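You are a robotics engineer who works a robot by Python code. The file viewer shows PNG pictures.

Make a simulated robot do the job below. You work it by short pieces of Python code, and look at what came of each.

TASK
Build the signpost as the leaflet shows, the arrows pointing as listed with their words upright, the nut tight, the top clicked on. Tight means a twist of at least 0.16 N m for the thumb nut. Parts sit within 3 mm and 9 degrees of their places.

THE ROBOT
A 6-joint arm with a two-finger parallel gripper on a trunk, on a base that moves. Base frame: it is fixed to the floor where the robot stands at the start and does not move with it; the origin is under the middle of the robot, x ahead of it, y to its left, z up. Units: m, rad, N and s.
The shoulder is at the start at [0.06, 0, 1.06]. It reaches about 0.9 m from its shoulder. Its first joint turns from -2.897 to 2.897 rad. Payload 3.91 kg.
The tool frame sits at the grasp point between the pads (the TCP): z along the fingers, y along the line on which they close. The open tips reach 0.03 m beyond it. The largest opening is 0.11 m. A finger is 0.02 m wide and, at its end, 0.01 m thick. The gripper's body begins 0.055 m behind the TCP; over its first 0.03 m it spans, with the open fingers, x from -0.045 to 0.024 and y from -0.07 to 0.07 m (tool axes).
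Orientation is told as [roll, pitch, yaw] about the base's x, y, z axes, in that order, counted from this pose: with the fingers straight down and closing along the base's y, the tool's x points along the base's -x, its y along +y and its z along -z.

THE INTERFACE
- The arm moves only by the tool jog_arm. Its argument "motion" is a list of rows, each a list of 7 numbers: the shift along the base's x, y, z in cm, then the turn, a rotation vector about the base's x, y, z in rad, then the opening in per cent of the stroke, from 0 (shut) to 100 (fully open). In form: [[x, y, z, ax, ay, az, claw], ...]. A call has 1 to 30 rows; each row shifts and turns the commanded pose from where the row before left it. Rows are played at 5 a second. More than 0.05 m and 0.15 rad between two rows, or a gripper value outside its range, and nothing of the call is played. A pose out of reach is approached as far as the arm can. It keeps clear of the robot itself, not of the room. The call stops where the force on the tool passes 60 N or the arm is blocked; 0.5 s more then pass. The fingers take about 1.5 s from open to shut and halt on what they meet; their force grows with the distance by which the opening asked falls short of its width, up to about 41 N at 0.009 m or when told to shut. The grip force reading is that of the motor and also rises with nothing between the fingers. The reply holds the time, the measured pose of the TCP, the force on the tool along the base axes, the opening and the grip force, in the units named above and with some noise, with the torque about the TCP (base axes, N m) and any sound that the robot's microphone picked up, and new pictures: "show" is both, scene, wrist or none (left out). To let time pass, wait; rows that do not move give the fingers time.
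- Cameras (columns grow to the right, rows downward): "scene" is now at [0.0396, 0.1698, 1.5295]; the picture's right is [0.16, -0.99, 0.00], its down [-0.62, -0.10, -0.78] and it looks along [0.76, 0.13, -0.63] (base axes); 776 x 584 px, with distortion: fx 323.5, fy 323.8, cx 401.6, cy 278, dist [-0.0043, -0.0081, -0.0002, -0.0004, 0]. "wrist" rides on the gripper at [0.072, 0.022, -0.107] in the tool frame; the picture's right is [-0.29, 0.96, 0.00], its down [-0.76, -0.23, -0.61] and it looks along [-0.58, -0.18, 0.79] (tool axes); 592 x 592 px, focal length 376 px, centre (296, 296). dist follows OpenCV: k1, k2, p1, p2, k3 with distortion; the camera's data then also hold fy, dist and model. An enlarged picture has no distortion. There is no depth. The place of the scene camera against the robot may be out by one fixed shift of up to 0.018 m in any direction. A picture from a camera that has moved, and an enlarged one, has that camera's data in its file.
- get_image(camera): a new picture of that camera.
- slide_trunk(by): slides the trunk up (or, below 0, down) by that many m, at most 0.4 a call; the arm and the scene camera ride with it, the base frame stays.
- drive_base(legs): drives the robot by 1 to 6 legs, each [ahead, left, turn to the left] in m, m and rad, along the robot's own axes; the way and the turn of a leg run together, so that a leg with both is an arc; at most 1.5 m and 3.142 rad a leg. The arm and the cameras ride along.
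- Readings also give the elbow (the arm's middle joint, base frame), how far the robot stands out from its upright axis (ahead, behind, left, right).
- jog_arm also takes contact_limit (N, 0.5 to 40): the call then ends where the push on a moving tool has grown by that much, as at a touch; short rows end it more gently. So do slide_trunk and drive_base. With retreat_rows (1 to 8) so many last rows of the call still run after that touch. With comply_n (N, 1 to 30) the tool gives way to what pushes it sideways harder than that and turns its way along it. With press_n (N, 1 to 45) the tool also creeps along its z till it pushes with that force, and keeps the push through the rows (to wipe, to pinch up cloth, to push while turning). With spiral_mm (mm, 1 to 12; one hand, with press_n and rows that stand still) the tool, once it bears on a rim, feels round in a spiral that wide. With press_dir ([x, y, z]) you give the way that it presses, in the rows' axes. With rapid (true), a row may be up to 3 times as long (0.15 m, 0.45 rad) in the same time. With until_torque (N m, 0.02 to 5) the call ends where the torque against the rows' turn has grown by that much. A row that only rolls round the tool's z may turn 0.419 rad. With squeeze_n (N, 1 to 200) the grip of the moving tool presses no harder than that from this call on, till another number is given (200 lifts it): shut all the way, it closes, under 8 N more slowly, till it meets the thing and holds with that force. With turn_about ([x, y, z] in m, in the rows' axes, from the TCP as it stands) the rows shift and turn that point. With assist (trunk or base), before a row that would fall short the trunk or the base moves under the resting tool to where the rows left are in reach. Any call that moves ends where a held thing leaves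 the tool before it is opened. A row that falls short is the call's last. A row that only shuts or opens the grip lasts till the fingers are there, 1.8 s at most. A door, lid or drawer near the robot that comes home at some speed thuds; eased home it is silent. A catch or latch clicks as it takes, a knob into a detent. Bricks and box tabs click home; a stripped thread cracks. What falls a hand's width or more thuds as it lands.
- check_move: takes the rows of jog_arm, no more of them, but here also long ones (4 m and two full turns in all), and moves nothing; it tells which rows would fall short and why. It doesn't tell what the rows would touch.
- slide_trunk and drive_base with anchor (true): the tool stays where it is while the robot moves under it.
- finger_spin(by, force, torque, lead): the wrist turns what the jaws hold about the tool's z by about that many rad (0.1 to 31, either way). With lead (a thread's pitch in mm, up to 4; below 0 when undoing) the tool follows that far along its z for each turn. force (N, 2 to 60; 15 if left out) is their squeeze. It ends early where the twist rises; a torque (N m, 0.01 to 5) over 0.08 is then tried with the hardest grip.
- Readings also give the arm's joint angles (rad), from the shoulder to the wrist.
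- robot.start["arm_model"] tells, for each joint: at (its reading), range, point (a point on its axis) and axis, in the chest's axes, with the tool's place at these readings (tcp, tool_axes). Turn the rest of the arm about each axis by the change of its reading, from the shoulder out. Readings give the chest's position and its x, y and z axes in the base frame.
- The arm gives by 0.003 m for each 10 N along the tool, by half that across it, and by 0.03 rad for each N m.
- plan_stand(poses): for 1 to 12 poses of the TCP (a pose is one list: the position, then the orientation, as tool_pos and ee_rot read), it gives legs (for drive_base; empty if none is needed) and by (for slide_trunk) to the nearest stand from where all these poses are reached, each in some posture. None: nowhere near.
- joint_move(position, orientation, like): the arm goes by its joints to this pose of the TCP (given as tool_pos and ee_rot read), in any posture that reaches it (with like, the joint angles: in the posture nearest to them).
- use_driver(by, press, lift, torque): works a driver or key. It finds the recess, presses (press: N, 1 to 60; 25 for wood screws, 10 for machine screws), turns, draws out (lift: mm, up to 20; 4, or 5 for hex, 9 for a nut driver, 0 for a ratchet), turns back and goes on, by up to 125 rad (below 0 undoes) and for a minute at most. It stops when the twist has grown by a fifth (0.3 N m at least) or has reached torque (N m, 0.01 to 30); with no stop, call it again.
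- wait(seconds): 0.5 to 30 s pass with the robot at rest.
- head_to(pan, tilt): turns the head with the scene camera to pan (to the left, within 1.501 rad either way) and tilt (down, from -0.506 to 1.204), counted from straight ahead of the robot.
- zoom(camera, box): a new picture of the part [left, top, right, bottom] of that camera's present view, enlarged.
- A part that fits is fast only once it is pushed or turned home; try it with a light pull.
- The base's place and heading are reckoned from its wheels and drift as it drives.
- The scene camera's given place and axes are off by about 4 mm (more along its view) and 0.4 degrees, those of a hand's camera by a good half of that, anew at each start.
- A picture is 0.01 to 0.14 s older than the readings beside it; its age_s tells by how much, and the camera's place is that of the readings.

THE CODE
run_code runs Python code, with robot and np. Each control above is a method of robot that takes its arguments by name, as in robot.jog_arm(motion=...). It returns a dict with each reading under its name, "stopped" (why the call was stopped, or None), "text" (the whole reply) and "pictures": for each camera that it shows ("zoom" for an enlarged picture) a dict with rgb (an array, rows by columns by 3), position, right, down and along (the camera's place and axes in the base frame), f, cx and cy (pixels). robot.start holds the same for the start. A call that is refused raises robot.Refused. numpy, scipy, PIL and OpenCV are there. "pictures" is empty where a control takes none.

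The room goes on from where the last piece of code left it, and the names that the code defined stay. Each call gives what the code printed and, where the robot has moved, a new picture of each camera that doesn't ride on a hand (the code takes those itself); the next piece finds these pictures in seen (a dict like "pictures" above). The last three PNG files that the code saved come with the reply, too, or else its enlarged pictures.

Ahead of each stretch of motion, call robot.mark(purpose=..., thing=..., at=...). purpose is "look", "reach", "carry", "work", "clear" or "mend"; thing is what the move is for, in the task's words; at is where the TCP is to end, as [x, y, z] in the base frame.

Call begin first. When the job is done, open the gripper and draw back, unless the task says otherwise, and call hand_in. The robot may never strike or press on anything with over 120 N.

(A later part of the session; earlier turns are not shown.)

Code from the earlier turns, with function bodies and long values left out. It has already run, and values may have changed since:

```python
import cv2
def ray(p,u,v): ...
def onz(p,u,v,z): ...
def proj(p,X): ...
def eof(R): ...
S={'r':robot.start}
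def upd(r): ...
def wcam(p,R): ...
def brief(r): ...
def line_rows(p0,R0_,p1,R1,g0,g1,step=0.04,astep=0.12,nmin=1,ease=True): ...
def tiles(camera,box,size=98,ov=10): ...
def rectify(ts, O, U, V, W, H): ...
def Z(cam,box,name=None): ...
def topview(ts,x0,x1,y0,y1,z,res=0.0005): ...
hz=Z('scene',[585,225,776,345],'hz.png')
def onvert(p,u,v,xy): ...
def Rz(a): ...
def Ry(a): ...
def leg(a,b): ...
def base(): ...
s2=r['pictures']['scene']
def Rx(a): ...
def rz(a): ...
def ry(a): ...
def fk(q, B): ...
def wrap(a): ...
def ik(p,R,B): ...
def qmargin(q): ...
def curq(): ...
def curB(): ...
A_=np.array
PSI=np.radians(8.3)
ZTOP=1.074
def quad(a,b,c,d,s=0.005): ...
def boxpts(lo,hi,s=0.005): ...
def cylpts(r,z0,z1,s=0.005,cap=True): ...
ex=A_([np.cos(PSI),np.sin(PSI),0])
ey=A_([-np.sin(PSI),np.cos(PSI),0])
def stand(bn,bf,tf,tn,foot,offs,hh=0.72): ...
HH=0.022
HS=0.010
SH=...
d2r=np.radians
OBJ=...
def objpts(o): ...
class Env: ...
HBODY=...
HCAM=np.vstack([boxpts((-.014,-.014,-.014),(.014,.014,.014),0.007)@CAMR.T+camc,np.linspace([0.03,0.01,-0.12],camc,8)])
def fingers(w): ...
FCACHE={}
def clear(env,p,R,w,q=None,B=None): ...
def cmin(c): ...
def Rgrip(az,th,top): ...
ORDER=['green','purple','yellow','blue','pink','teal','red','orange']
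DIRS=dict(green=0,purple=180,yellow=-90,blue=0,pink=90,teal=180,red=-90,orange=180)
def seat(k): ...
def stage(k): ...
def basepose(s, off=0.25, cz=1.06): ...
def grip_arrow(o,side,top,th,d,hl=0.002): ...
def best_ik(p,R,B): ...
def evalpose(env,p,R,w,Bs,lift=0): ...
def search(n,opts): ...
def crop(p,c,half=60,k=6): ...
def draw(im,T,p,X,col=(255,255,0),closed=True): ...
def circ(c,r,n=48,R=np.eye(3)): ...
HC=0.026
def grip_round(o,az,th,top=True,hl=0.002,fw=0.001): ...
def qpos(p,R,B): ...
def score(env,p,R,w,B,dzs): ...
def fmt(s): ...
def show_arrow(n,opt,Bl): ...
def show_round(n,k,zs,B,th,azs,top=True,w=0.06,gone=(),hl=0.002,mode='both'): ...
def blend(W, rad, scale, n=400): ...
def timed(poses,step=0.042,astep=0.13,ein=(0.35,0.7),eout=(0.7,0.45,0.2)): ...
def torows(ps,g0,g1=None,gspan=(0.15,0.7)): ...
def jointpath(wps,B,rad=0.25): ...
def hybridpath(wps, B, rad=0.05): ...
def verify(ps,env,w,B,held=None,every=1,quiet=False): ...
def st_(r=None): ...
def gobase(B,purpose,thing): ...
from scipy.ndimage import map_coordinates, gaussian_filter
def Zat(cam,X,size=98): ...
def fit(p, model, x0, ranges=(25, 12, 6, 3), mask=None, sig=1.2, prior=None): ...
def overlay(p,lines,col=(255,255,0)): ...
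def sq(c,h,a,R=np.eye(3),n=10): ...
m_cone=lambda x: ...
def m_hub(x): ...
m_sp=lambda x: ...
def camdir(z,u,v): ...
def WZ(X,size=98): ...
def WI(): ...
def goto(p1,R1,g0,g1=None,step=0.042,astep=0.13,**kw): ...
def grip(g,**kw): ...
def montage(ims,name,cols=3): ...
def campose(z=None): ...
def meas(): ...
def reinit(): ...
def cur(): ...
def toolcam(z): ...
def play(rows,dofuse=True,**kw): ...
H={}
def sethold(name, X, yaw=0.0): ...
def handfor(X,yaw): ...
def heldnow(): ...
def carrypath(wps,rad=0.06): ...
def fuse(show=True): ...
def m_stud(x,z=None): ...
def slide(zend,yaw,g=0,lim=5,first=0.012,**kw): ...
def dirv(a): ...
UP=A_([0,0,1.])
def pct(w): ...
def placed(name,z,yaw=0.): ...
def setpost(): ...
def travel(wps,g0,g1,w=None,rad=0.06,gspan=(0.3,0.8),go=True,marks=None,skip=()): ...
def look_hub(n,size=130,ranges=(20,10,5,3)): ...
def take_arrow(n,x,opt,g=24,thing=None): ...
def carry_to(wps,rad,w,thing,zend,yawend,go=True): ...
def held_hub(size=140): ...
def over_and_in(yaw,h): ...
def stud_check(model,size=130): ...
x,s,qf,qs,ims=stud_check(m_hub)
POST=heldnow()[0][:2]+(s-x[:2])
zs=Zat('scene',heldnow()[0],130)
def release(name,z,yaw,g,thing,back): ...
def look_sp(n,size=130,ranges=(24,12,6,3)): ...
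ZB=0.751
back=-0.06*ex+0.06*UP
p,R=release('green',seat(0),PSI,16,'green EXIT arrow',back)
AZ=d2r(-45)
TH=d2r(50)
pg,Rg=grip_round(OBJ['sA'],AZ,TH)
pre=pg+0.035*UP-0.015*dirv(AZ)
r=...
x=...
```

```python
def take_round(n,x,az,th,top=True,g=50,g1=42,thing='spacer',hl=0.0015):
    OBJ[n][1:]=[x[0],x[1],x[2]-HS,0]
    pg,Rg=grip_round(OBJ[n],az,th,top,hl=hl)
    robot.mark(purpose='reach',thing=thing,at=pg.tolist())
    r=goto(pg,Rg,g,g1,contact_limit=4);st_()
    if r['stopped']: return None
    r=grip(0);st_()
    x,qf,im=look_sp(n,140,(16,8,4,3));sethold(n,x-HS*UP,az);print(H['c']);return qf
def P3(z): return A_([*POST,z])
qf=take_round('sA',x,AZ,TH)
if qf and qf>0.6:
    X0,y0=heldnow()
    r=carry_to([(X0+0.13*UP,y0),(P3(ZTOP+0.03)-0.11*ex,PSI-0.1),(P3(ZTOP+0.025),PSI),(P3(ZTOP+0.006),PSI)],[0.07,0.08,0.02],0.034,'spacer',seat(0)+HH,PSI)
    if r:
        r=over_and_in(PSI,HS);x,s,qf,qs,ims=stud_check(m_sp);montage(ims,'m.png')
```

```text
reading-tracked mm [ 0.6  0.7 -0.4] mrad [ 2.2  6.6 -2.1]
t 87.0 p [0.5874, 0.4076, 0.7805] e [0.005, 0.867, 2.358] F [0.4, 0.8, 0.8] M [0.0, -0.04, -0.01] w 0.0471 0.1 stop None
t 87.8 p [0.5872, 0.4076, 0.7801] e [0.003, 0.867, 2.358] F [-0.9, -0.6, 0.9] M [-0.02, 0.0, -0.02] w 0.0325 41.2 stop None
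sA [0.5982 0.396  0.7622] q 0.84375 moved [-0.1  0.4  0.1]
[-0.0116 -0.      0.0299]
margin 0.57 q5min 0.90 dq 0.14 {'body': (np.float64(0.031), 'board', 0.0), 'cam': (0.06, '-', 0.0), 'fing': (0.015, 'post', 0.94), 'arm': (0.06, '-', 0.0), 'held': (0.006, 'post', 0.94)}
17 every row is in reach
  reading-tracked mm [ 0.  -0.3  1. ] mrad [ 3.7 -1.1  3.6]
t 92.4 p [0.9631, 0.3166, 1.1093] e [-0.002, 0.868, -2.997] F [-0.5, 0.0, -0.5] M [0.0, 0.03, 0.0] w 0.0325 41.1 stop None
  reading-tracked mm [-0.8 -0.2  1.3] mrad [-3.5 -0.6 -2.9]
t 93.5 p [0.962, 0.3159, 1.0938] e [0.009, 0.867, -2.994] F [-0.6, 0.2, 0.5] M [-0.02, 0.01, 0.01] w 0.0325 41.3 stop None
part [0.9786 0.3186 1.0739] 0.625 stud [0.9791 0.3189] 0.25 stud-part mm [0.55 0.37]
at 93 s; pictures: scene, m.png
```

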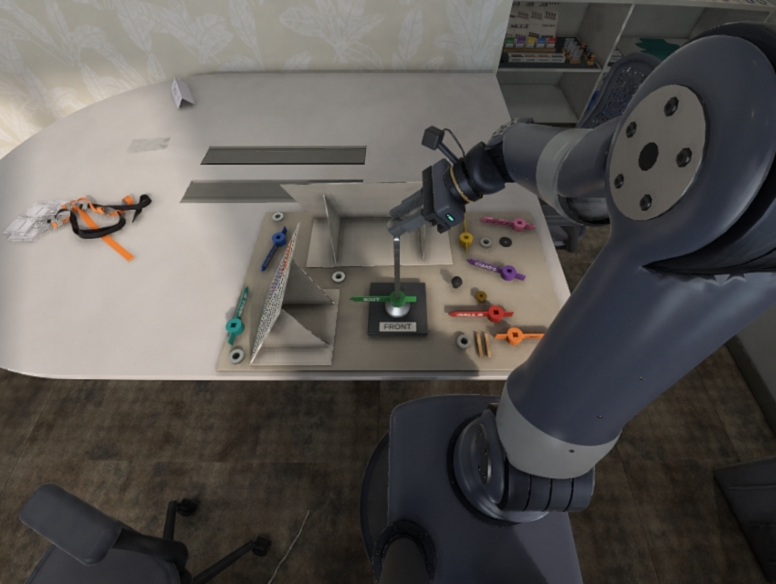

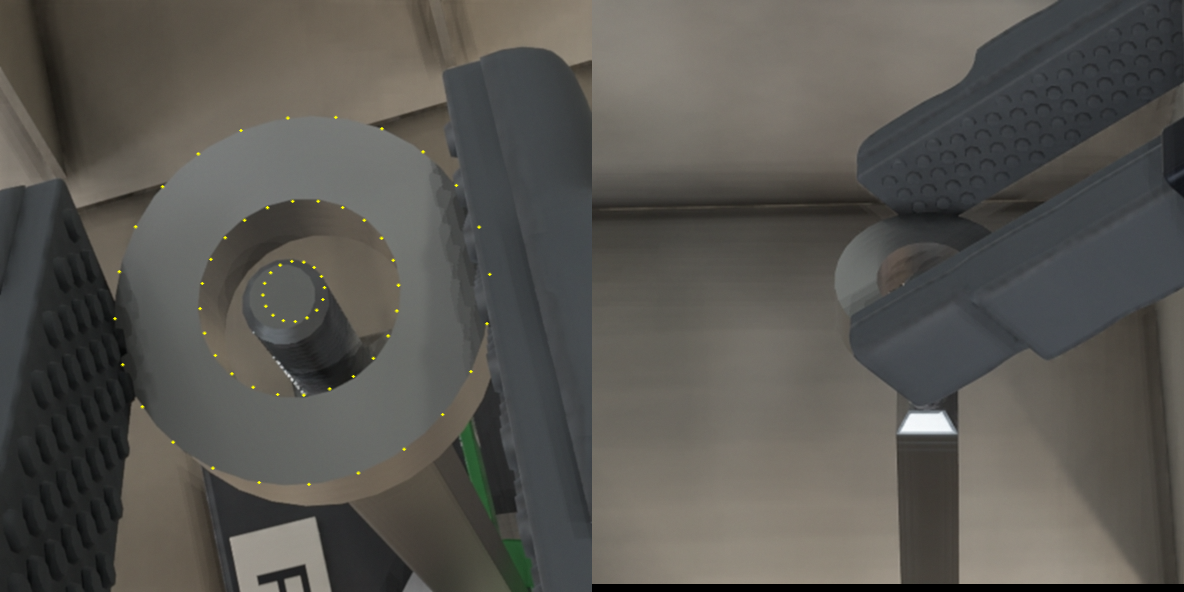

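```python
def m_stud(s,zt=None):
    zt=ZTOP if zt is None else zt
    return [circ([s[0],s[1],zt],0.0026,32),circ([s[0],s[1],zt-0.0014],0.004,40)]
def fit_stud(z,x0,rng=0.003):
    img=gaussian_filter(z['rgb'].astype(float).mean(2),1.2);gy,gx=np.gradient(img)
    L=m_stud(x0);q=[proj(z,l) for l in L];Nn=[]
    for a in q:
        t=np.roll(a,-1,0)-np.roll(a,1,0);t/=np.linalg.norm(t,axis=1)[:,None];Nn.append(np.c_[t[:,1],-t[:,0]])
    q=np.vstack(q);Nn=np.vstack(Nn);c0=proj(z,[*x0,ZTOP])[0];best=(-1,None)
    for dx in np.arange(-rng,rng+1e-9,0.0001):
        Cs=A_([[x0[0]+dx,x0[1]+dy,ZTOP] for dy in np.arange(-rng,rng+1e-9,0.0001)]);sh=proj(z,Cs)-c0
        Q=q[None]+sh[:,None];g=np.abs(map_coordinates(gx,[Q[...,1],Q[...,0]],order=1)*Nn[:,0]+map_coordinates(gy,[Q[...,1],Q[...,0]],order=1)*Nn[:,1])
        sc=np.sqrt(np.minimum(g,6)).mean(1);k=sc.argmax()
        if sc[k]>best[0]: best=(sc[k],Cs[k,:2])
    return best[1],best[0]
def stud_check(model,size=130):
    X,y=heldnow();h=dict(arrow=HH,spacer=HS,cone=HC)[OBJ[H['name']][0]];X=X+h*UP;z=WZ(X,size)
    x,qf=fit(z,model,[*X,y] if model is m_hub else X,ranges=(12,6,3))
    s,qs=fit_stud(z,POST)
    print('part',x,qf,'stud',s,qs,'stud-part mm',((s-x[:2])*1000).round(2))
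    zs=Zat('scene',[*POST,1.07],60);S['zc']=z
    return x,s,qf,qs,[overlay(z,model(x)+m_stud(s)),zs['rgb']]
x,s,qf,qs,ims=stud_check(m_sp);man=onz(S['zc'],286,294,ZTOP)[:2];print('by eye',man)
if np.linalg.norm(s-man)>0.0004: s=man
POST=heldnow()[0][:2]+(s-x[:2]);print(POST)
r=slide(seat(0)+HH-0.003,PSI);st_();print(heldnow(),seat(0)+HH)
montage([ims[0],WI()['rgb'],Zat('scene',heldnow()[0],100)['rgb']],'m.png')
```

```text
part [0.9786 0.3185 1.0739] 0.6666666666666666 stud [0.9787 0.32  ] 1.4277372682845295 stud-part mm [0.11 1.44]
by eye [0.9789 0.3196]
[0.9788 0.3195]
STOPPED stopped in row 5: the force on the tool changed by as much as was asked; the commanded pose now lies on the row's line, as far along as the tool got
t 98.8 p [0.9636, 0.3167, 0.984] e [-0.003, 0.864, -3.006] F [-2.1, 1.6, -0.7] M [0.02, 0.06, 0.01] w 0.0325 41.1 stop stopped in row 5: the force on the tool changed by as much as was asked; the commanded pose now lies on the row's line, as far along as the tool got
(array([0.9792, 0.3188, 0.9547]), np.float64(0.14024815586279527)) 0.8200000000000001
at 99 s; pictures: scene, m.png
```

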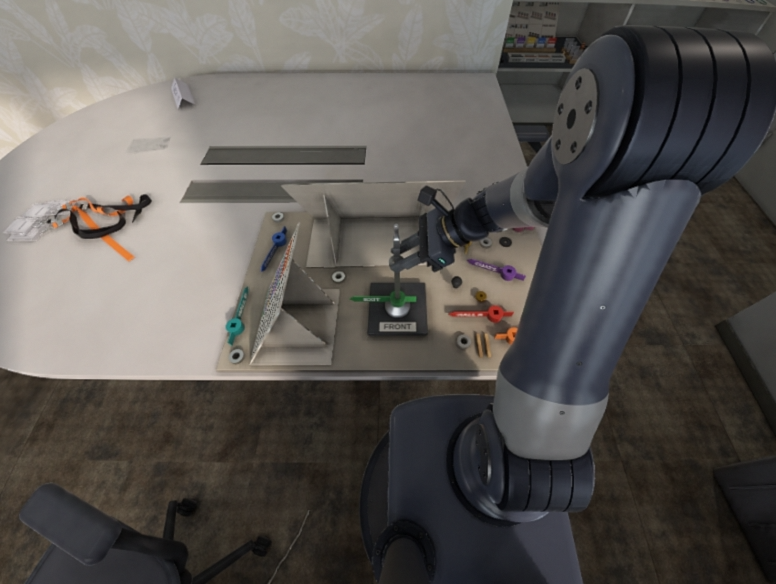

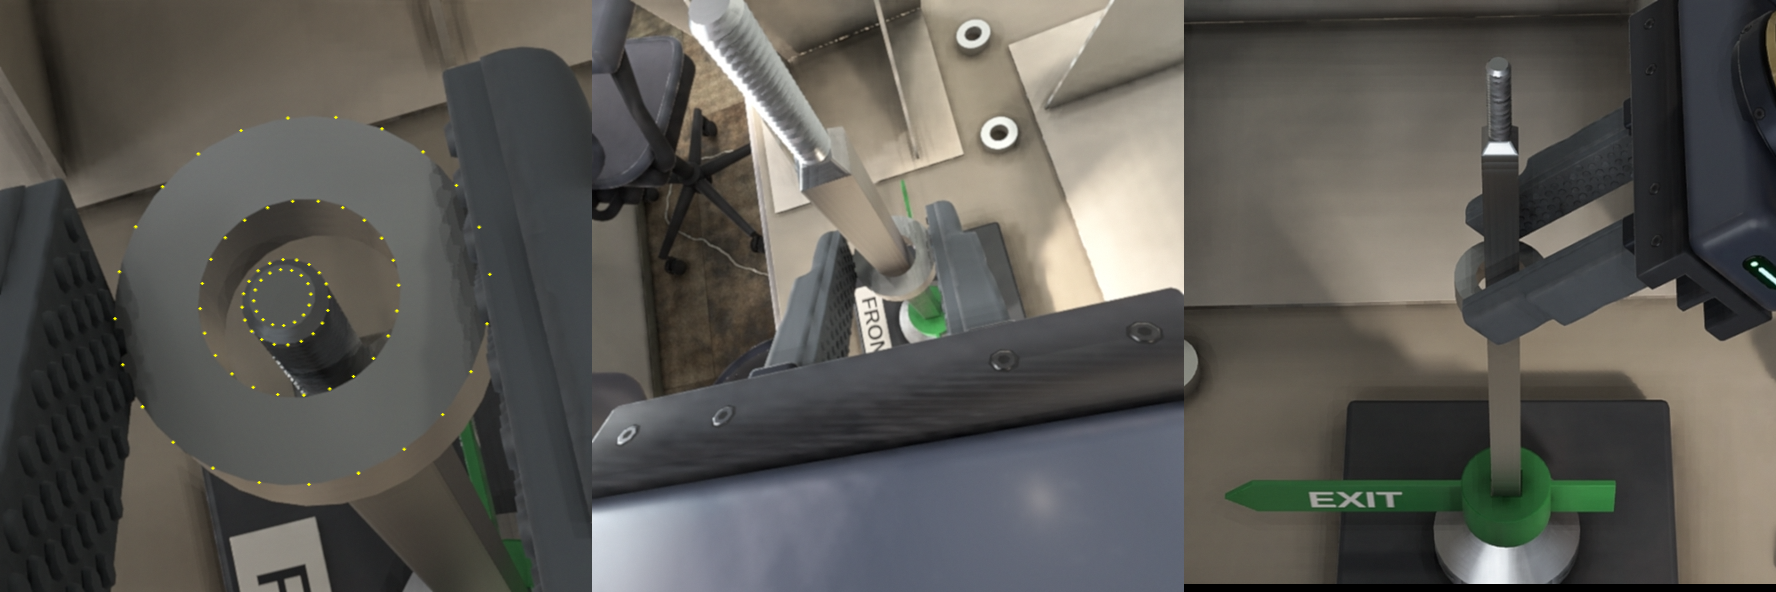

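```python
def slide_on(zend,lim=6,g=0,tries=4):
    for i in range(tries):
        X,y=heldnow()
        if X[2]<zend+0.0055: break
        F=A_(S['r']['ft_force'][:2]);n=np.linalg.norm(F);d=F/n*min(0.0006,0.00012*n+0.0001) if n>1.2 else F*0
        dz=zend-X[2]+0.002;k=int(np.ceil(-dz/0.04))
        r=play([[float(d[0]*100),float(d[1]*100),-0.2,0,0,0,g]]+[[0,0,float(dz/k*100),0,0,0,g]]*k,contact_limit=lim);st_()
        if not r['stopped']: break
    print('held',heldnow())
slide_on(seat(0)+HH-0.003,tries=2)
montage([WI()['rgb'],Zat('scene',heldnow()[0],100)['rgb']],'m.png')
```

```text
STOPPED stopped in row 5: the force on the tool changed by as much as was asked; the commanded pose now lies on the row's line, as far along as the tool got
t 105.2 p [0.9637, 0.3168, 0.8486] e [-0.003, 0.867, -3.005] F [-1.0, -0.1, 0.2] M [-0.01, 0.0, 0.0] w 0.0325 41.5 stop stopped in row 5: the force on the tool changed by as much as was asked; the commanded pose now lies on the row's line, as far along as the tool got
held (array([0.9793, 0.3198, 0.8203]), np.float64(0.1410706257991679))
at 105 s; pictures: scene, m.png
```

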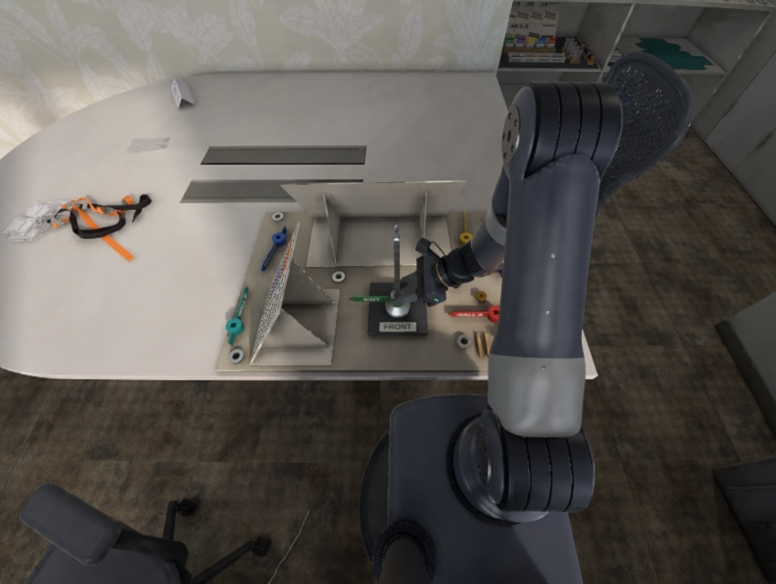

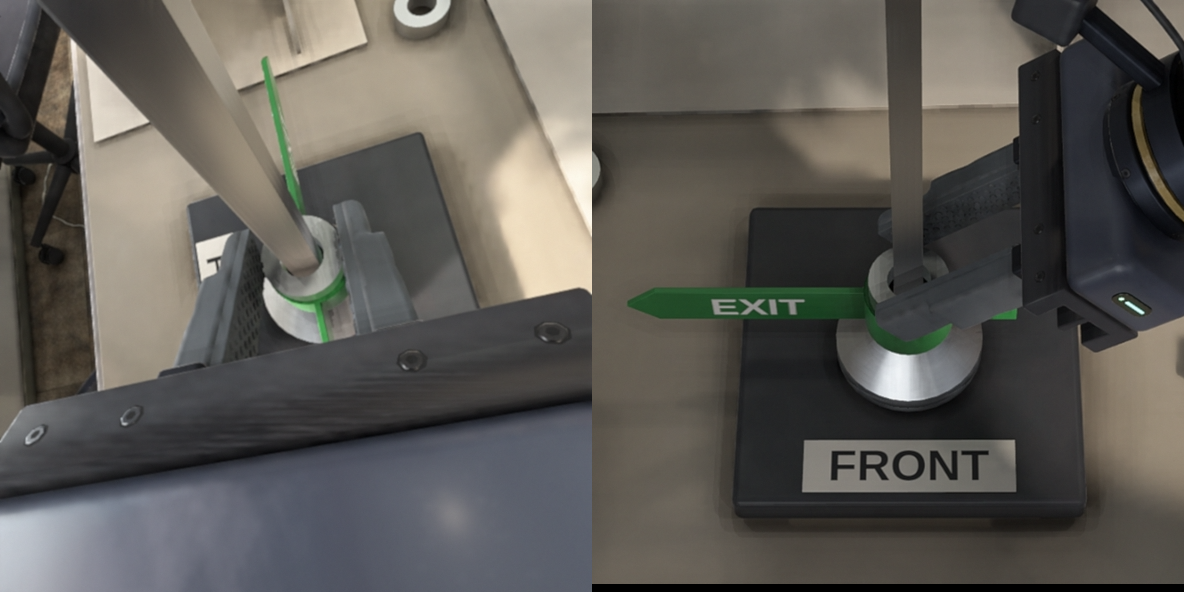

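```python
def stage_now(n,k):
    o={a:list(b) for a,b in OBJ.items()};return o
def show_arrow2(n,opt,B,lifts=(0,0.02,0.04)):
    k=ORDER.index(n);env=Env(OBJ,skip=(n,));tgt=['arrow',*POST,seat(k),PSI+d2r(DIRS[n])];side,top,th,d=opt
    p1,R1=grip_arrow(OBJ[n],side,top,d2r(th),d);p2,R2=grip_arrow(tgt,side,top,d2r(th),d)
    print(n,opt,'| pick',fmt(score(env,p1,R1,.025,B,lifts)),'f %.3f %s'%clear(env,p1,R1,.025)['fing'],'| place',fmt(score(env,p2,R2,.015,B,np.linspace(0,1.09-tgt[3],8))))
for th,d in [(5,.07),(10,.06),(10,.055),(15,.05),(20,.04),(20,.045),(25,.035),(30,.032)]:
    show_arrow2('purple',('blade',False,th,d),curB())
for th,d in [(10,.06),(20,.04),(25,.035)]:
    show_arrow2('purple',('blade',False,th,d),basepose(-0.33))
```

```text
purple ('blade', False, 5, 0.07) | pick m0.98 q5 0.76 c0.007 arm:leaflet [-7, 44, 111] f 0.047 yellow | place m0.65 q5 0.59 c0.016 arm:post [9, 34, -85]
purple ('blade', False, 10, 0.06) | pick m0.97 q5 0.81 c-0.001 arm:leaflet [-13, 46, 117] f 0.049 sC | place m0.67 q5 0.58 c0.024 body:post [18, 33, -95]
purple ('blade', False, 10, 0.055) | pick m0.97 q5 0.80 c0.004 arm:leaflet [-13, 46, 116] f 0.050 sC | place m0.67 q5 0.58 c0.019 body:post [18, 33, -94]
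purple ('blade', False, 15, 0.05) | pick m0.88 q5 0.85 c-0.007 arm:leaflet [-19, 49, 121] f 0.051 sC | place m0.68 q5 0.59 c0.022 body:post [27, 34, -104]
purple ('blade', False, 20, 0.04) | pick m0.81 q5 0.91 c-0.010 arm:leaflet [-24, 52, 126] f 0.054 sC | place m0.70 q5 0.61 c0.021 body:post [36, 35, -113]
purple ('blade', False, 20, 0.045) | pick m0.80 q5 0.91 c-0.013 arm:leaflet [-24, 52, 126] f 0.052 sC | place m0.69 q5 0.61 c0.026 body:post [36, 35, -114]
purple ('blade', False, 25, 0.035) | pick m0.74 q5 0.97 c-0.015 arm:leaflet [-29, 56, 130] f 0.055 sC | place m0.70 q5 0.65 c0.024 body:post [44, 37, -122]
purple ('blade', False, 30, 0.032) | pick m0.68 q5 1.04 c-0.022 arm:leaflet [-33, 59, 133] f 0.055 sC | place m0.70 q5 0.70 c0.030 body:post [51, 40, -130]
purple ('blade', False, 10, 0.06) | pick m0.70 q5 0.88 c0.006 arm:leaflet [-11, 51, 132] f 0.049 sC | place m0.69 q5 0.63 c0.024 body:post [14, 36, -69]
purple ('blade', False, 20, 0.04) | pick m0.59 q5 1.03 c-0.005 arm:leaflet [-19, 59, 138] f 0.054 sC | place m0.80 q5 0.57 c0.021 body:post [33, 33, -88]
purple ('blade', False, 25, 0.035) | pick m0.55 q5 1.11 c-0.015 arm:leaflet [-22, 64, 141] f 0.055 sC | place m0.84 q5 0.56 c0.024 body:post [44, 32, -99]
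at 105 s; pictures: none, as the robot has not moved
```

```python
def wristov(p,q,B,shift=np.zeros(3),hl=(0.03,0.045,0.06),r=0.035):
    _,R,f=fk(A_(q),B);ax=f['R4'][:,1];Rc=np.c_[f['R4'][:,2],f['R4'][:,0],ax]
    im=p['rgb'].copy()
    for h,col in zip(hl,[(255,0,0),(0,255,0),(0,128,255)]):
        for u,v in proj(p,circ(f['wr']+ax*h+shift,r,60,Rc)): cv2.circle(im,(int(u),int(v)),1,col,-1)
    u,v=proj(p,f['wr']+shift)[0];cv2.circle(im,(int(u),int(v)),2,(255,255,0),-1)
    return im,f,ax
def axis_hit(p,u,v,f,ax,shift):
    o,d=ray(p,u,v);M=np.c_[ax,-d];t=np.linalg.lstsq(M,o-f['wr']-shift,rcond=None)[0];return t[0],np.linalg.norm(f['wr']+shift+ax*t[0]-o-d*t[1])
im1,f,ax=wristov(hz,[0.59,1.251,0.356,0.887,1.408,-1.489],A_([0.0014,-0.0006,-0.001,1.0593]),A_([0,-0.004,0]));print(axis_hit(hz,575,161,f,ax,A_([0,-0.004,0])))
big=dict(s2);big['rgb']=s2['rgb']
im2,f,ax=wristov(s2,[0.086,0.113,1.552,-0.005,1.48,1.37],A_([0.9327,0.8119,-1.406,1.0594]),A_([-0.005,0,0]));print(axis_hit(s2,549,44,f,ax,A_([-0.005,0,0])))
im2=cv2.resize(im2[0:146,490:638],None,fx=4,fy=4,interpolation=cv2.INTER_CUBIC)
montage([im1[:,184:],im2],'m.png')
```

```text
(np.float64(0.035136247897598755), np.float64(0.0007840184832186045))
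(np.float64(0.03515660299938434), np.float64(0.0002932852539193568))
at 105 s; pictures: m.png
```

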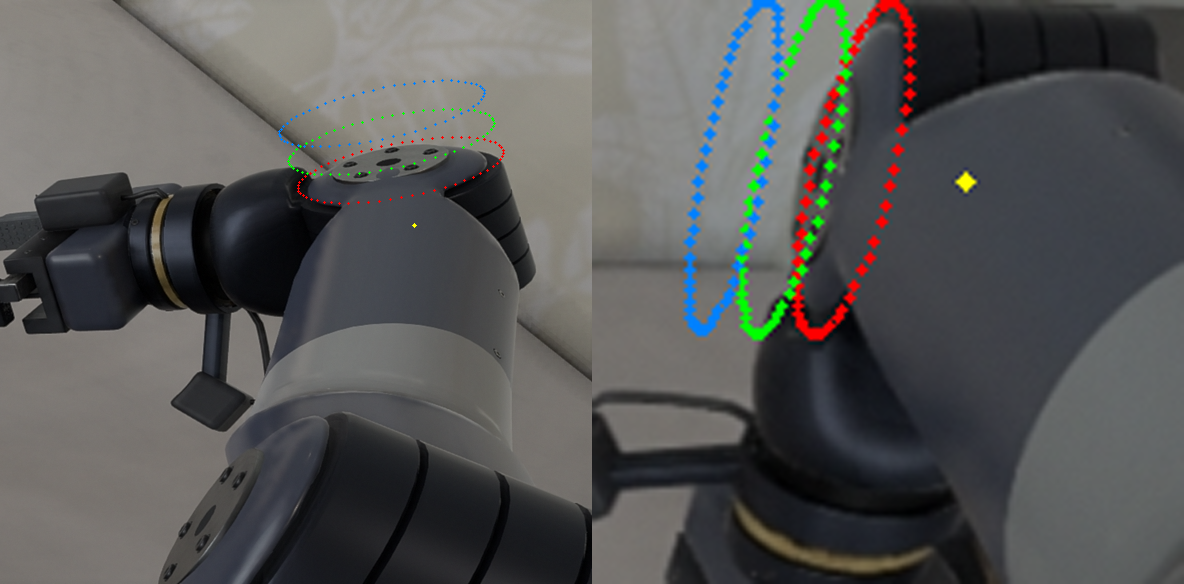

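```python
def clear(env,p,R,w,q=None,B=None):
    k=round(w,3)
    if k not in FCACHE: FCACHE[k]=fingers(k)
    out={}
    for n,P in (('body',HBODY),('cam',HCAM),('fing',FCACHE[k])):
        Q=P@R.T+p;d=env.dist(Q)
        if n!='fing' and Q[:,2].min()-ZB<d[0]: d=(float(Q[:,2].min()-ZB),'board')
        out[n]=d
    Q=[p-R[:,2]*t for t in (0.16,0.18,0.205)];rad=[0.038,0.04,0.042]
    if q is not None:
        _,_,f=fk(q,B)
        for t in np.linspace(0,0.33,14): Q.append(f['wr']-f['R3'][:,2]*t);rad.append(0.041+0.06*t)
        for sgn in (-1,1): Q.append(f['wr']+f['R4'][:,1]*sgn*0.008);rad.append(0.042)
        for t in np.linspace(0,1,10): Q.append(f['sh']*t+f['el']*(1-t));rad.append(0.075)
    out['arm']=env.dist(A_(Q),A_(rad))
    return out
for th,d in [(5,.072),(8,.065),(10,.06)]: show_arrow2('purple',('blade',False,th,d),curB(),lifts=(0,0.02))
PO=('blade',False,d2r(8),0.065)
back=-0.06*ex+0.05*UP
p,R=release('sA',seat(0)+HH,0,44,'spacer',back)
pg,Rg=grip_arrow(OBJ['purple'],*PO);pre=pg+0.05*UP-0.04*dirv(OBJ['purple'][4])
r=travel([(p+back,R),(pre+0.05*UP+A_([0.01,0.07,0]),Rz(-0.45)@Rg),(pre,Rg)],44,44,marks=dict(purpose='reach',thing='purple COATS arrow',at=pg.tolist()))
if r:
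    x,qf,im=look_hub('purple');montage([WI()['rgb'],im,Zat('scene',[*POST,0.82],90)['rgb']],'m.png')
```

```text
purple ('blade', False, 5, 0.072) | pick m0.98 q5 0.77 c0.019 cam:leaflet [-7, 44, 111] f 0.045 yellow | place m0.65 q5 0.59 c0.028 body:post [9, 34, -86]
purple ('blade', False, 8, 0.065) | pick m0.97 q5 0.79 c0.016 arm:leaflet [-11, 45, 114] f 0.049 sC | place m0.66 q5 0.58 c0.026 body:post [14, 33, -91]
purple ('blade', False, 10, 0.06) | pick m0.97 q5 0.81 c0.014 arm:leaflet [-13, 46, 117] f 0.049 sC | place m0.67 q5 0.58 c0.024 body:post [18, 33, -95]
margin 0.78 q5min 0.84 dq 0.19 {'body': (0.035, 'post', 0.0), 'cam': (0.03, 'post', 0.0), 'fing': (0.004, 'green', 0.0), 'arm': (0.056, 'leaflet', 0.94)}
17 every row is in reach
  reading-tracked mm [-0.9 -0.2  0.8] mrad [-1.4  1.6  1.8]
t 110.1 p [0.7192, 0.1571, 0.8348] e [0.0, -0.141, 2.901] F [-0.3, 0.1, -1.0] M [-0.01, 0.03, 0.0] w 0.0483 0.1 stop None
purple [ 0.692   0.1654  0.772  -0.2389] -13.685376831844273 q 0.8863636363636364 moved [ 0.7  0.7 -1. ]
at 110 s; pictures: scene, m.png
```

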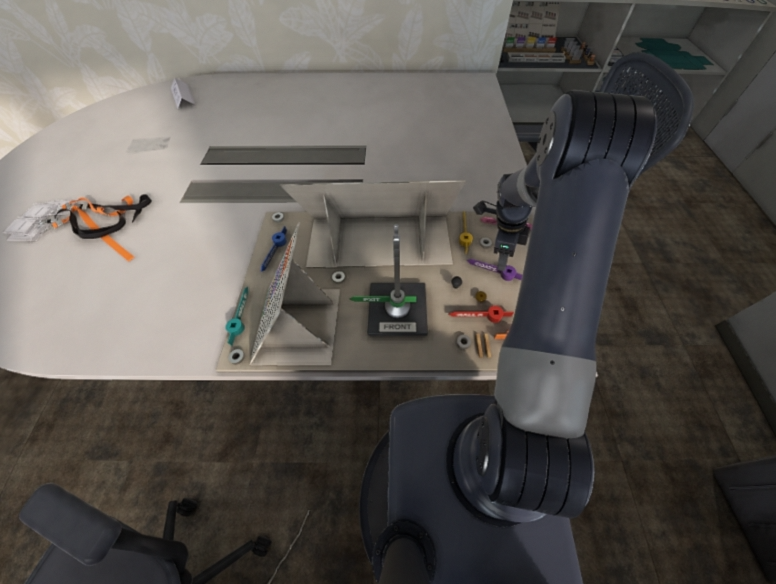

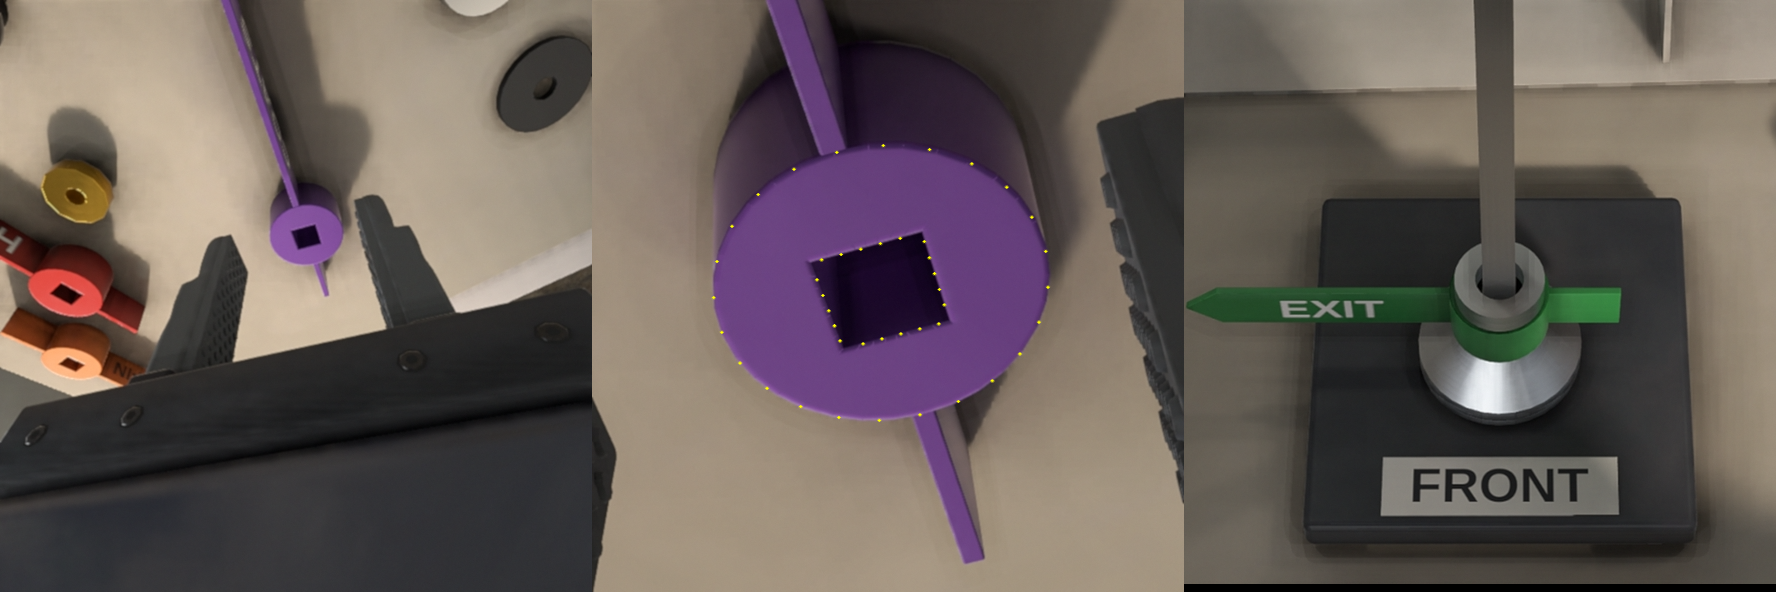

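```python
PO=('blade',False,d2r(7),0.064)
xp=x.copy();xp[2]=0.7728;xp[:3]=onz(WZ(x[:3],130),*proj(wcam(*cur()),x[:3])[0],0.7728) if False else x[:3]
if take_arrow('purple',xp,PO,g=30,thing='purple COATS arrow'):
    zs=Zat('scene',xp[:3]+0.04*dirv(xp[3]),110);wi=WI()
    sethold('purple',xp[:3]-HH*UP,xp[3]);print(H['c'])
    H['c'][1]=0;H['pts']=(SH['arrow']@H['R'].T)+H['c']
    X0,y0=heldnow();YP=PSI-np.pi;dv=dirv(y0)
    r=carry_to([(X0+0.012*UP,y0),(X0+0.07*UP-0.05*dv,y0),(A_([0.72,0.29,0.98]),y0-1.1),(P3(ZTOP+0.03)-0.11*ex+0.02*ey,YP+0.35),(P3(ZTOP+0.022),YP),(P3(ZTOP+0.008),YP)],[0.012,0.06,0.1,0.08,0.015],0.003,'purple COATS arrow',seat(1),YP)
    ims=[zs['rgb'],wi['rgb']]
    if r:
        zq=Zat('scene',P3(1.08),90);ims.append(zq['rgb'])
    montage(ims,'m.png')
```

```text
reading-tracked mm [-0.3  0.4 -0.6] mrad [7.6 5.2 0.1]
t 113.1 p [0.7573, 0.1497, 0.7822] e [-0.007, -0.128, 2.904] F [-0.8, 0.0, 0.6] M [-0.02, -0.03, 0.04] w 0.0233 0.1 stop None
t 113.9 p [0.7572, 0.1501, 0.784] e [-0.005, -0.122, 2.904] F [-0.8, -0.3, 1.1] M [-0.03, 0.03, -0.01] w 0.0017 41.2 stop None
[-0.0627  0.0003  0.0412]
margin -0.12 q5min 0.79 dq 6.16 {'body': (0.051, 'knob', 0.0), 'cam': (0.027, 'leaflet', 0.04), 'fing': (0.051, 'post', 0.96), 'arm': (0.023, 'leaflet', 0.04), 'held': (0.008, 'post', 0.96)}
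26 would fall short: row 13, 14, 15, 16, 17, 18, 19, 20, 21, 22, 23, 24, 25 (row 13: joint 6 at its end (1 is at the shoulder); short by 0.012 m and 0.105 rad; another posture of the arm reaches the last pose; with assist the robot looks for a place from which the rows are in reach)
NOT PLAYED
at 114 s; pictures: scene, m.png
```

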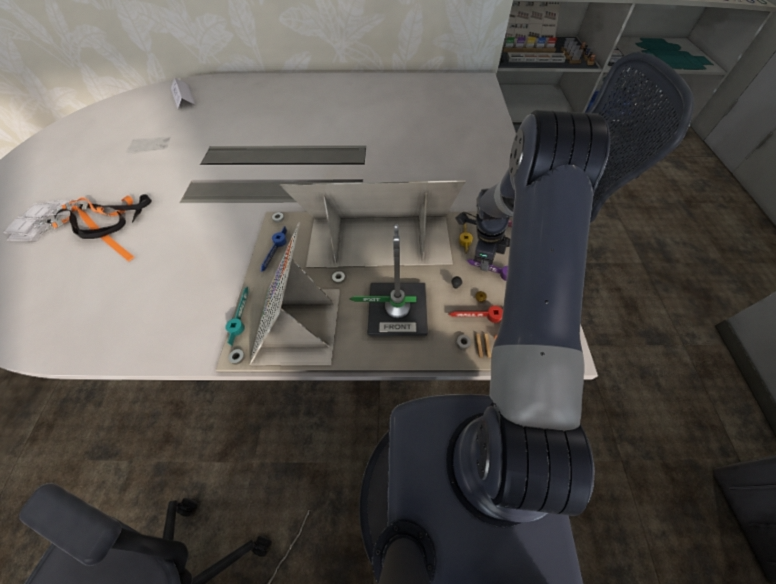

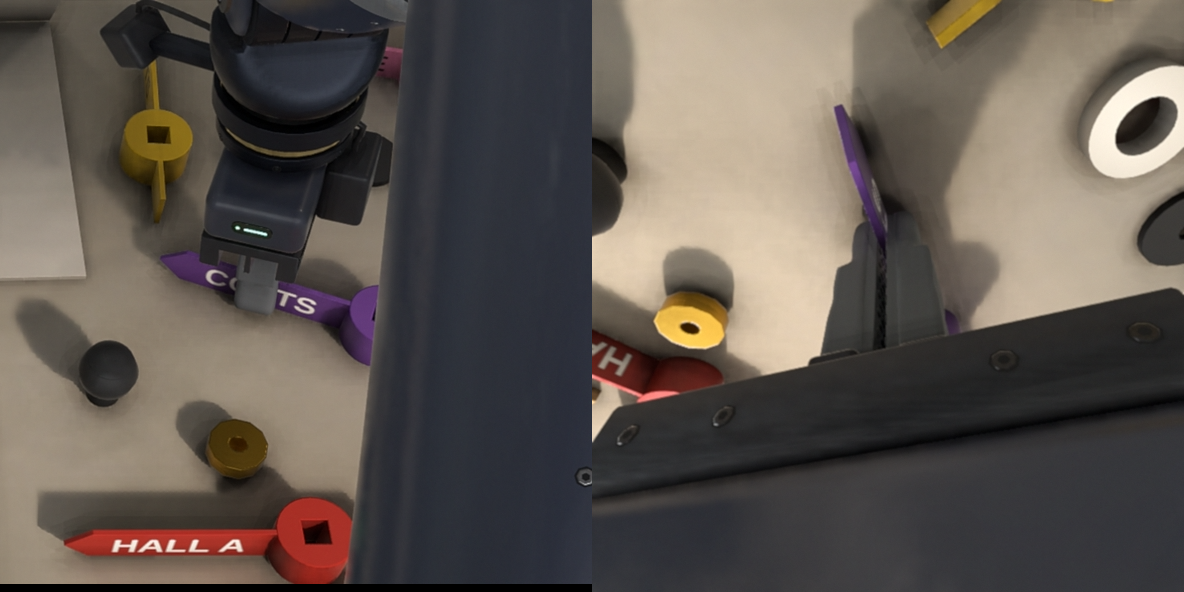

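```python
def plate_hold():
    # a flat plate lines up with the pads: only its pitch and place along the blade are its own
    M=H['R'];sy=np.sign(M[1,1]);xa=M[:,0].copy();xa[1]=0;xa/=np.linalg.norm(xa);ya=A_([0,sy,0.])
    H['R']=np.c_[xa,ya,np.cross(xa,ya)];H['c'][1]=0;H['pts']=(SH['arrow']@H['R'].T)+H['c']
fuse();sethold('purple',xp[:3]-HH*UP,xp[3]);plate_hold();print(H['c'])
X0,y0=heldnow();tipref=WZ(X0+0.117*dirv(y0)+0.011*UP,98);tipbox=proj(wcam(*cur()),X0+0.117*dirv(y0)+0.011*UP)[0]
YP=PSI+np.pi;dv=dirv(y0)
r=carry_to([(X0+0.012*UP,y0),(X0+0.07*UP-0.04*dv,y0+0.1),(A_([0.71,0.23,0.98]),y0+1.5),(P3(ZTOP+0.03)-0.11*ex-0.02*ey,YP-0.4),(P3(ZTOP+0.022),YP),(P3(ZTOP+0.008),YP)],[0.012,0.06,0.1,0.08,0.015],0.003,'purple COATS arrow',seat(1),YP)
if r:
    X,y=heldnow();tip2=WZ(X+0.117*dirv(y)+0.011*UP,98)
    zq=Zat('scene',P3(1.08),90)
    montage([overlay(tipref,[]),overlay(tip2,[]),zq['rgb']],'m.png')
```

```text
reading-tracked mm [0.6 0.4 1.1] mrad [-3.1 -6.8  0.7]
[-0.0631  0.      0.041 ]
margin 0.64 q5min 0.78 dq 0.15 {'body': (0.051, 'knob', 0.0), 'cam': (0.027, 'leaflet', 0.03), 'fing': (0.052, 'post', 0.97), 'arm': (0.024, 'leaflet', 0.03), 'held': (0.008, 'post', 0.97)}
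31 every row is in reach
  reading-tracked mm [ 0.2  0.6 -0.7] mrad [ 2.2  5.1 -3.7]
t 121.5 p [0.9117, 0.3105, 1.1138] e [0.003, -0.117, 0.141] F [0.6, 0.6, 0.1] M [-0.02, 0.03, -0.03] w 0.0017 41.1 stop None
at 122 s; pictures: scene, m.png
```

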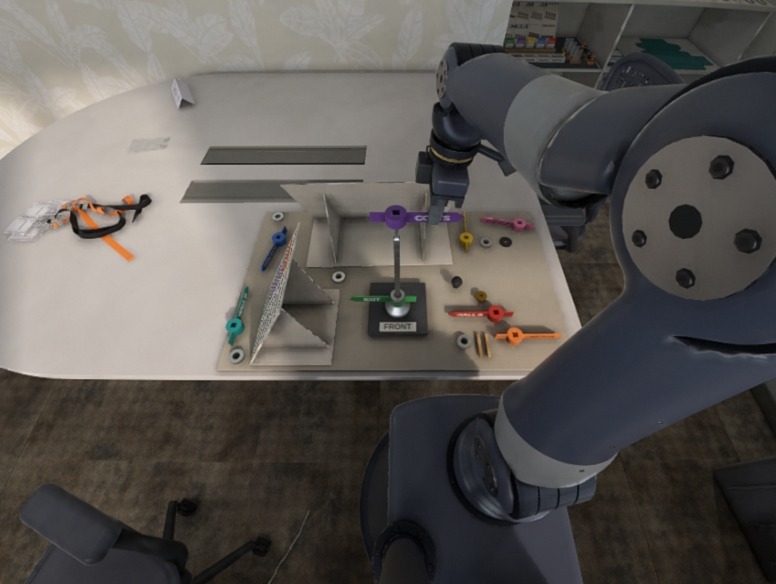

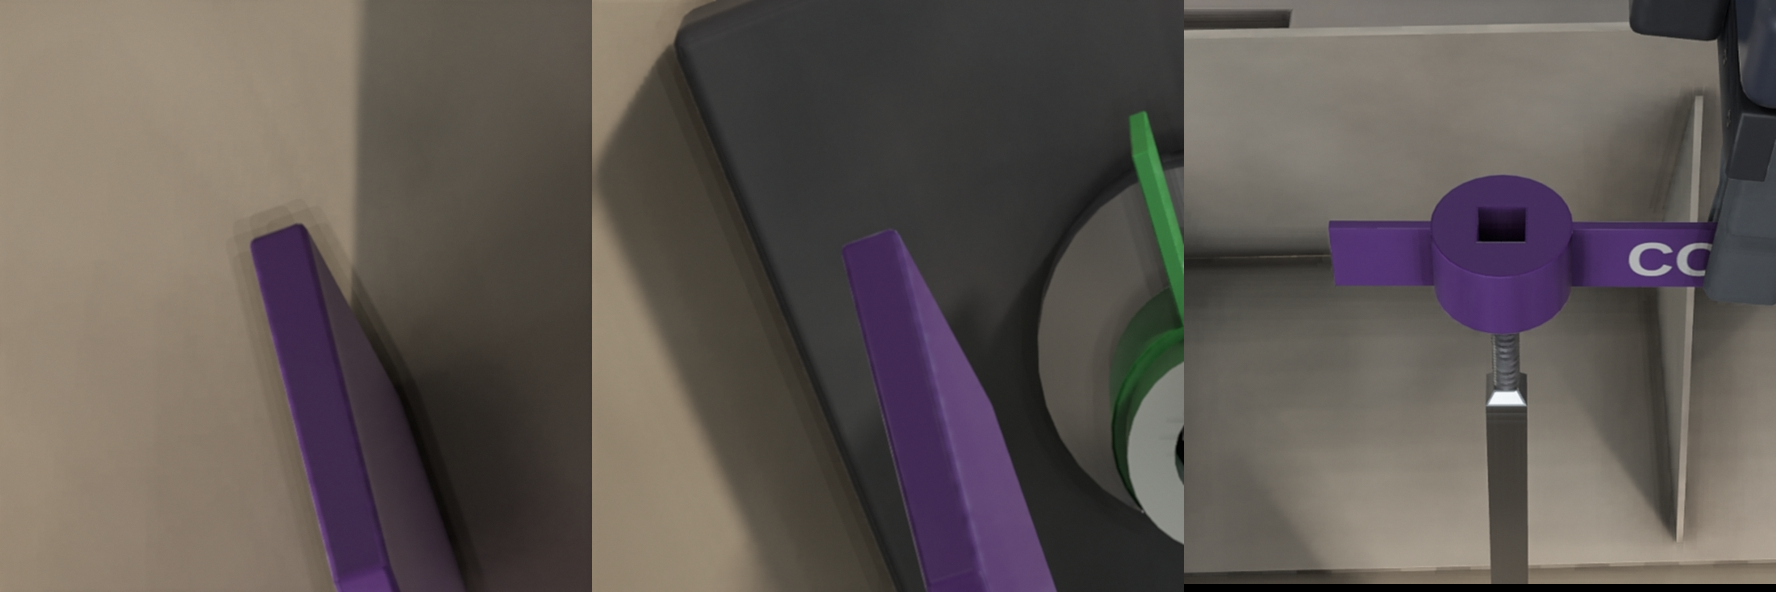

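```python
r=over_and_in(YP,HH)
def scene_check():
    z=Zat('scene',P3(ZTOP),90);X,y=heldnow()
    c=proj(z,X+HH*UP)[0];best=None
    for du in (-24,-12,0,12,24):
        for dv_ in (-24,-12,0,12,24):
            X0=onz(z,c[0]+du,c[1]+dv_,ZTOP)
            m=lambda x:m_hub([x[0],x[1],ZTOP,x[2]])
            x,qf=fit(z,m,[X0[0],X0[1],y],ranges=(9,5,2))
            if best is None or qf>best[1]: best=(x,qf)
    x,qf=best;s,qs=fit_stud(z,x[:2],0.0025)
    print('scene hub',x,np.degrees(x[2]),qf,'stud',s,qs,'stud-hub mm',((s-x[:2])*1000).round(2))
    im,T=crop(z,proj(z,[x[0],x[1],ZTOP])[0],74,4)
    for l in m(x)+m_stud(s):
        for u,v in (proj(z,l)-A_(T[:2])+0.5)*4-0.5: cv2.circle(im,(int(u),int(v)),1,(255,255,0),-1)
    return x,s,qf,[z['rgb'],im]
x,s,qf,ims=scene_check();montage(ims,'m.png')
```

```text
reading-tracked mm [-0.3 -1.2 -0. ] mrad [ 2.4 -3.5  5.6]
t 123.2 p [0.9104, 0.3087, 1.085] e [0.002, -0.127, 0.149] F [0.9, -0.2, -0.9] M [0.03, 0.05, 0.02] w 0.0017 41.3 stop None
scene hub [ 0.9737  0.3153 -2.9972] -171.72862468652005 0.9659090909090909 stud [0.9733 0.3172] 2.2537260353068755 stud-hub mm [-0.4  1.9]
at 123 s; pictures: scene, m.png
```

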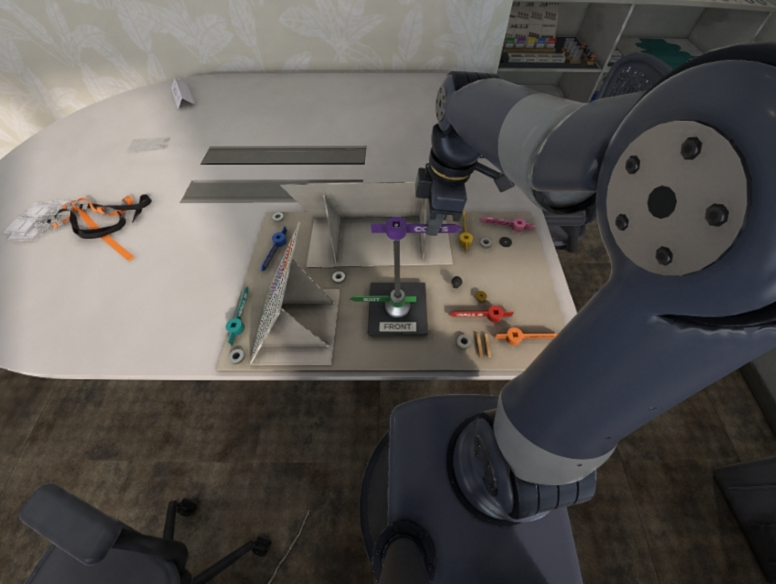

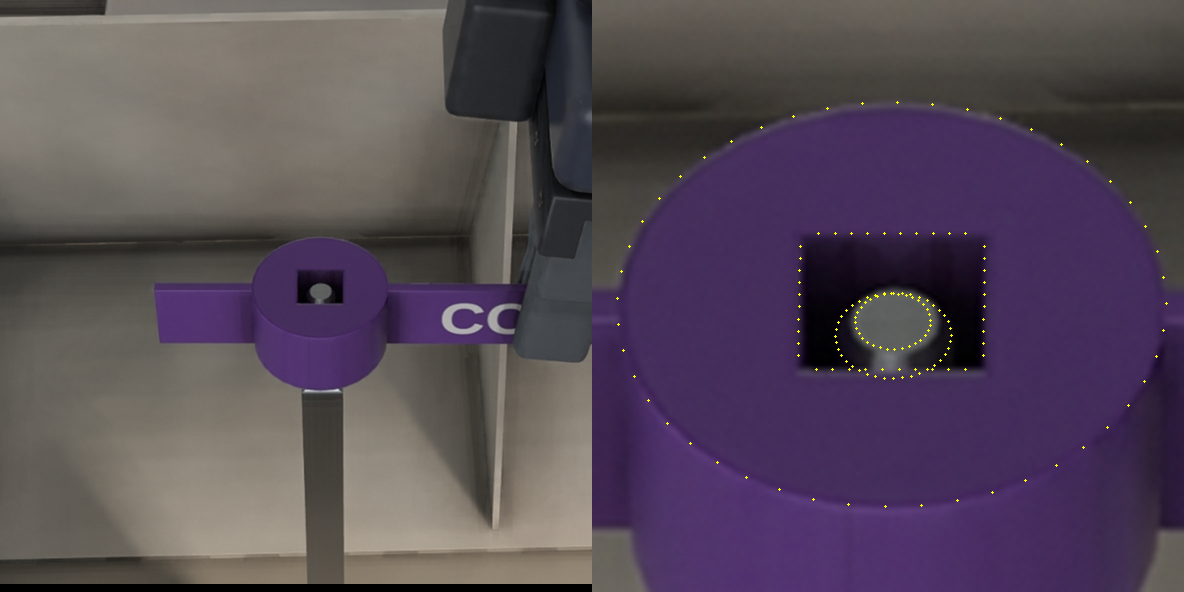

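```python
def post_edges(P,z0,z1,n=40): return [np.linspace(A_([*P,z0])+0.006*(a*ex+b*ey),A_([*P,z1])+0.006*(a*ex+b*ey),n) for a,b in((-1,-1),(-1,1),(1,1),(1,-1))]
z=WZ(P3(0.96),200);z2_=WZ(P3(1.0),98)
print(heldnow(),POST)
montage([overlay(z,post_edges(POST,0.83,1.035,120)),overlay(z2_,post_edges(POST,0.9,1.035,160)),WI()['rgb']],'m.png')
```

```text
(array([0.9788, 0.3197, 1.0523]), np.float64(-2.991182153100967)) [0.9788 0.3195]
at 123 s; pictures: m.png
```

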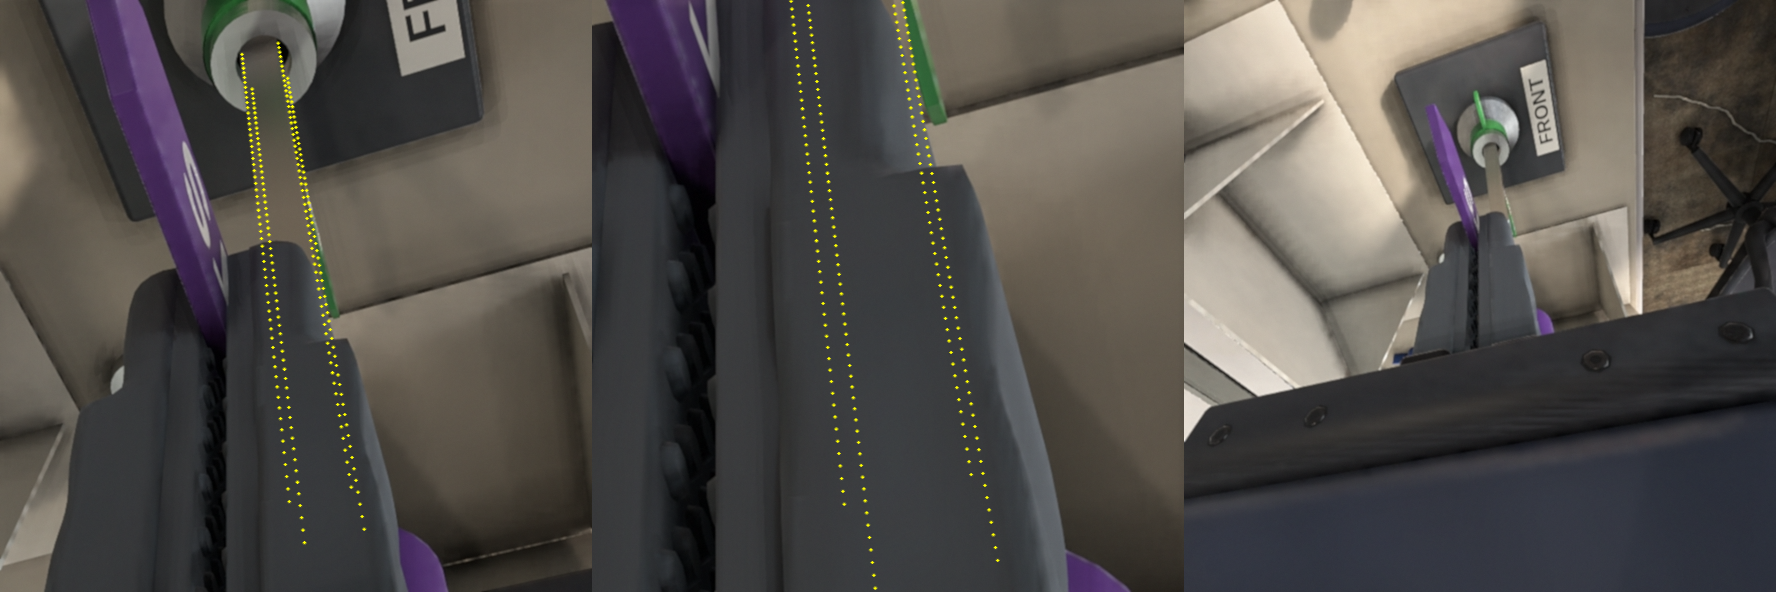

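```python
POST0=POST.copy()
H['c']=H['c']-cur()[1].T@A_([-0.0002,0.0009,-0.001])
r=slide(seat(1)-0.003,YP,lim=6);st_();print(heldnow(),seat(1))
montage([WI()['rgb'],Zat('scene',heldnow()[0],130)['rgb']],'m.png')
```

```text
STOPPED stopped in row 7: the force on the tool changed by as much as was asked; the commanded pose now lies on the row's line, as far along as the tool got
t 133.2 p [0.912, 0.3099, 0.8609] e [-0.003, -0.122, 0.14] F [-0.4, -2.4, 0.2] M [-0.01, 0.01, -0.09] w 0.0017 40.7 stop stopped in row 7: the force on the tool changed by as much as was asked; the commanded pose now lies on the row's line, as far along as the tool got
(array([0.9789, 0.3184, 0.829 ]), np.float64(-3.0014403103882152)) 0.8300000000000001
at 133 s; pictures: scene, m.png
```

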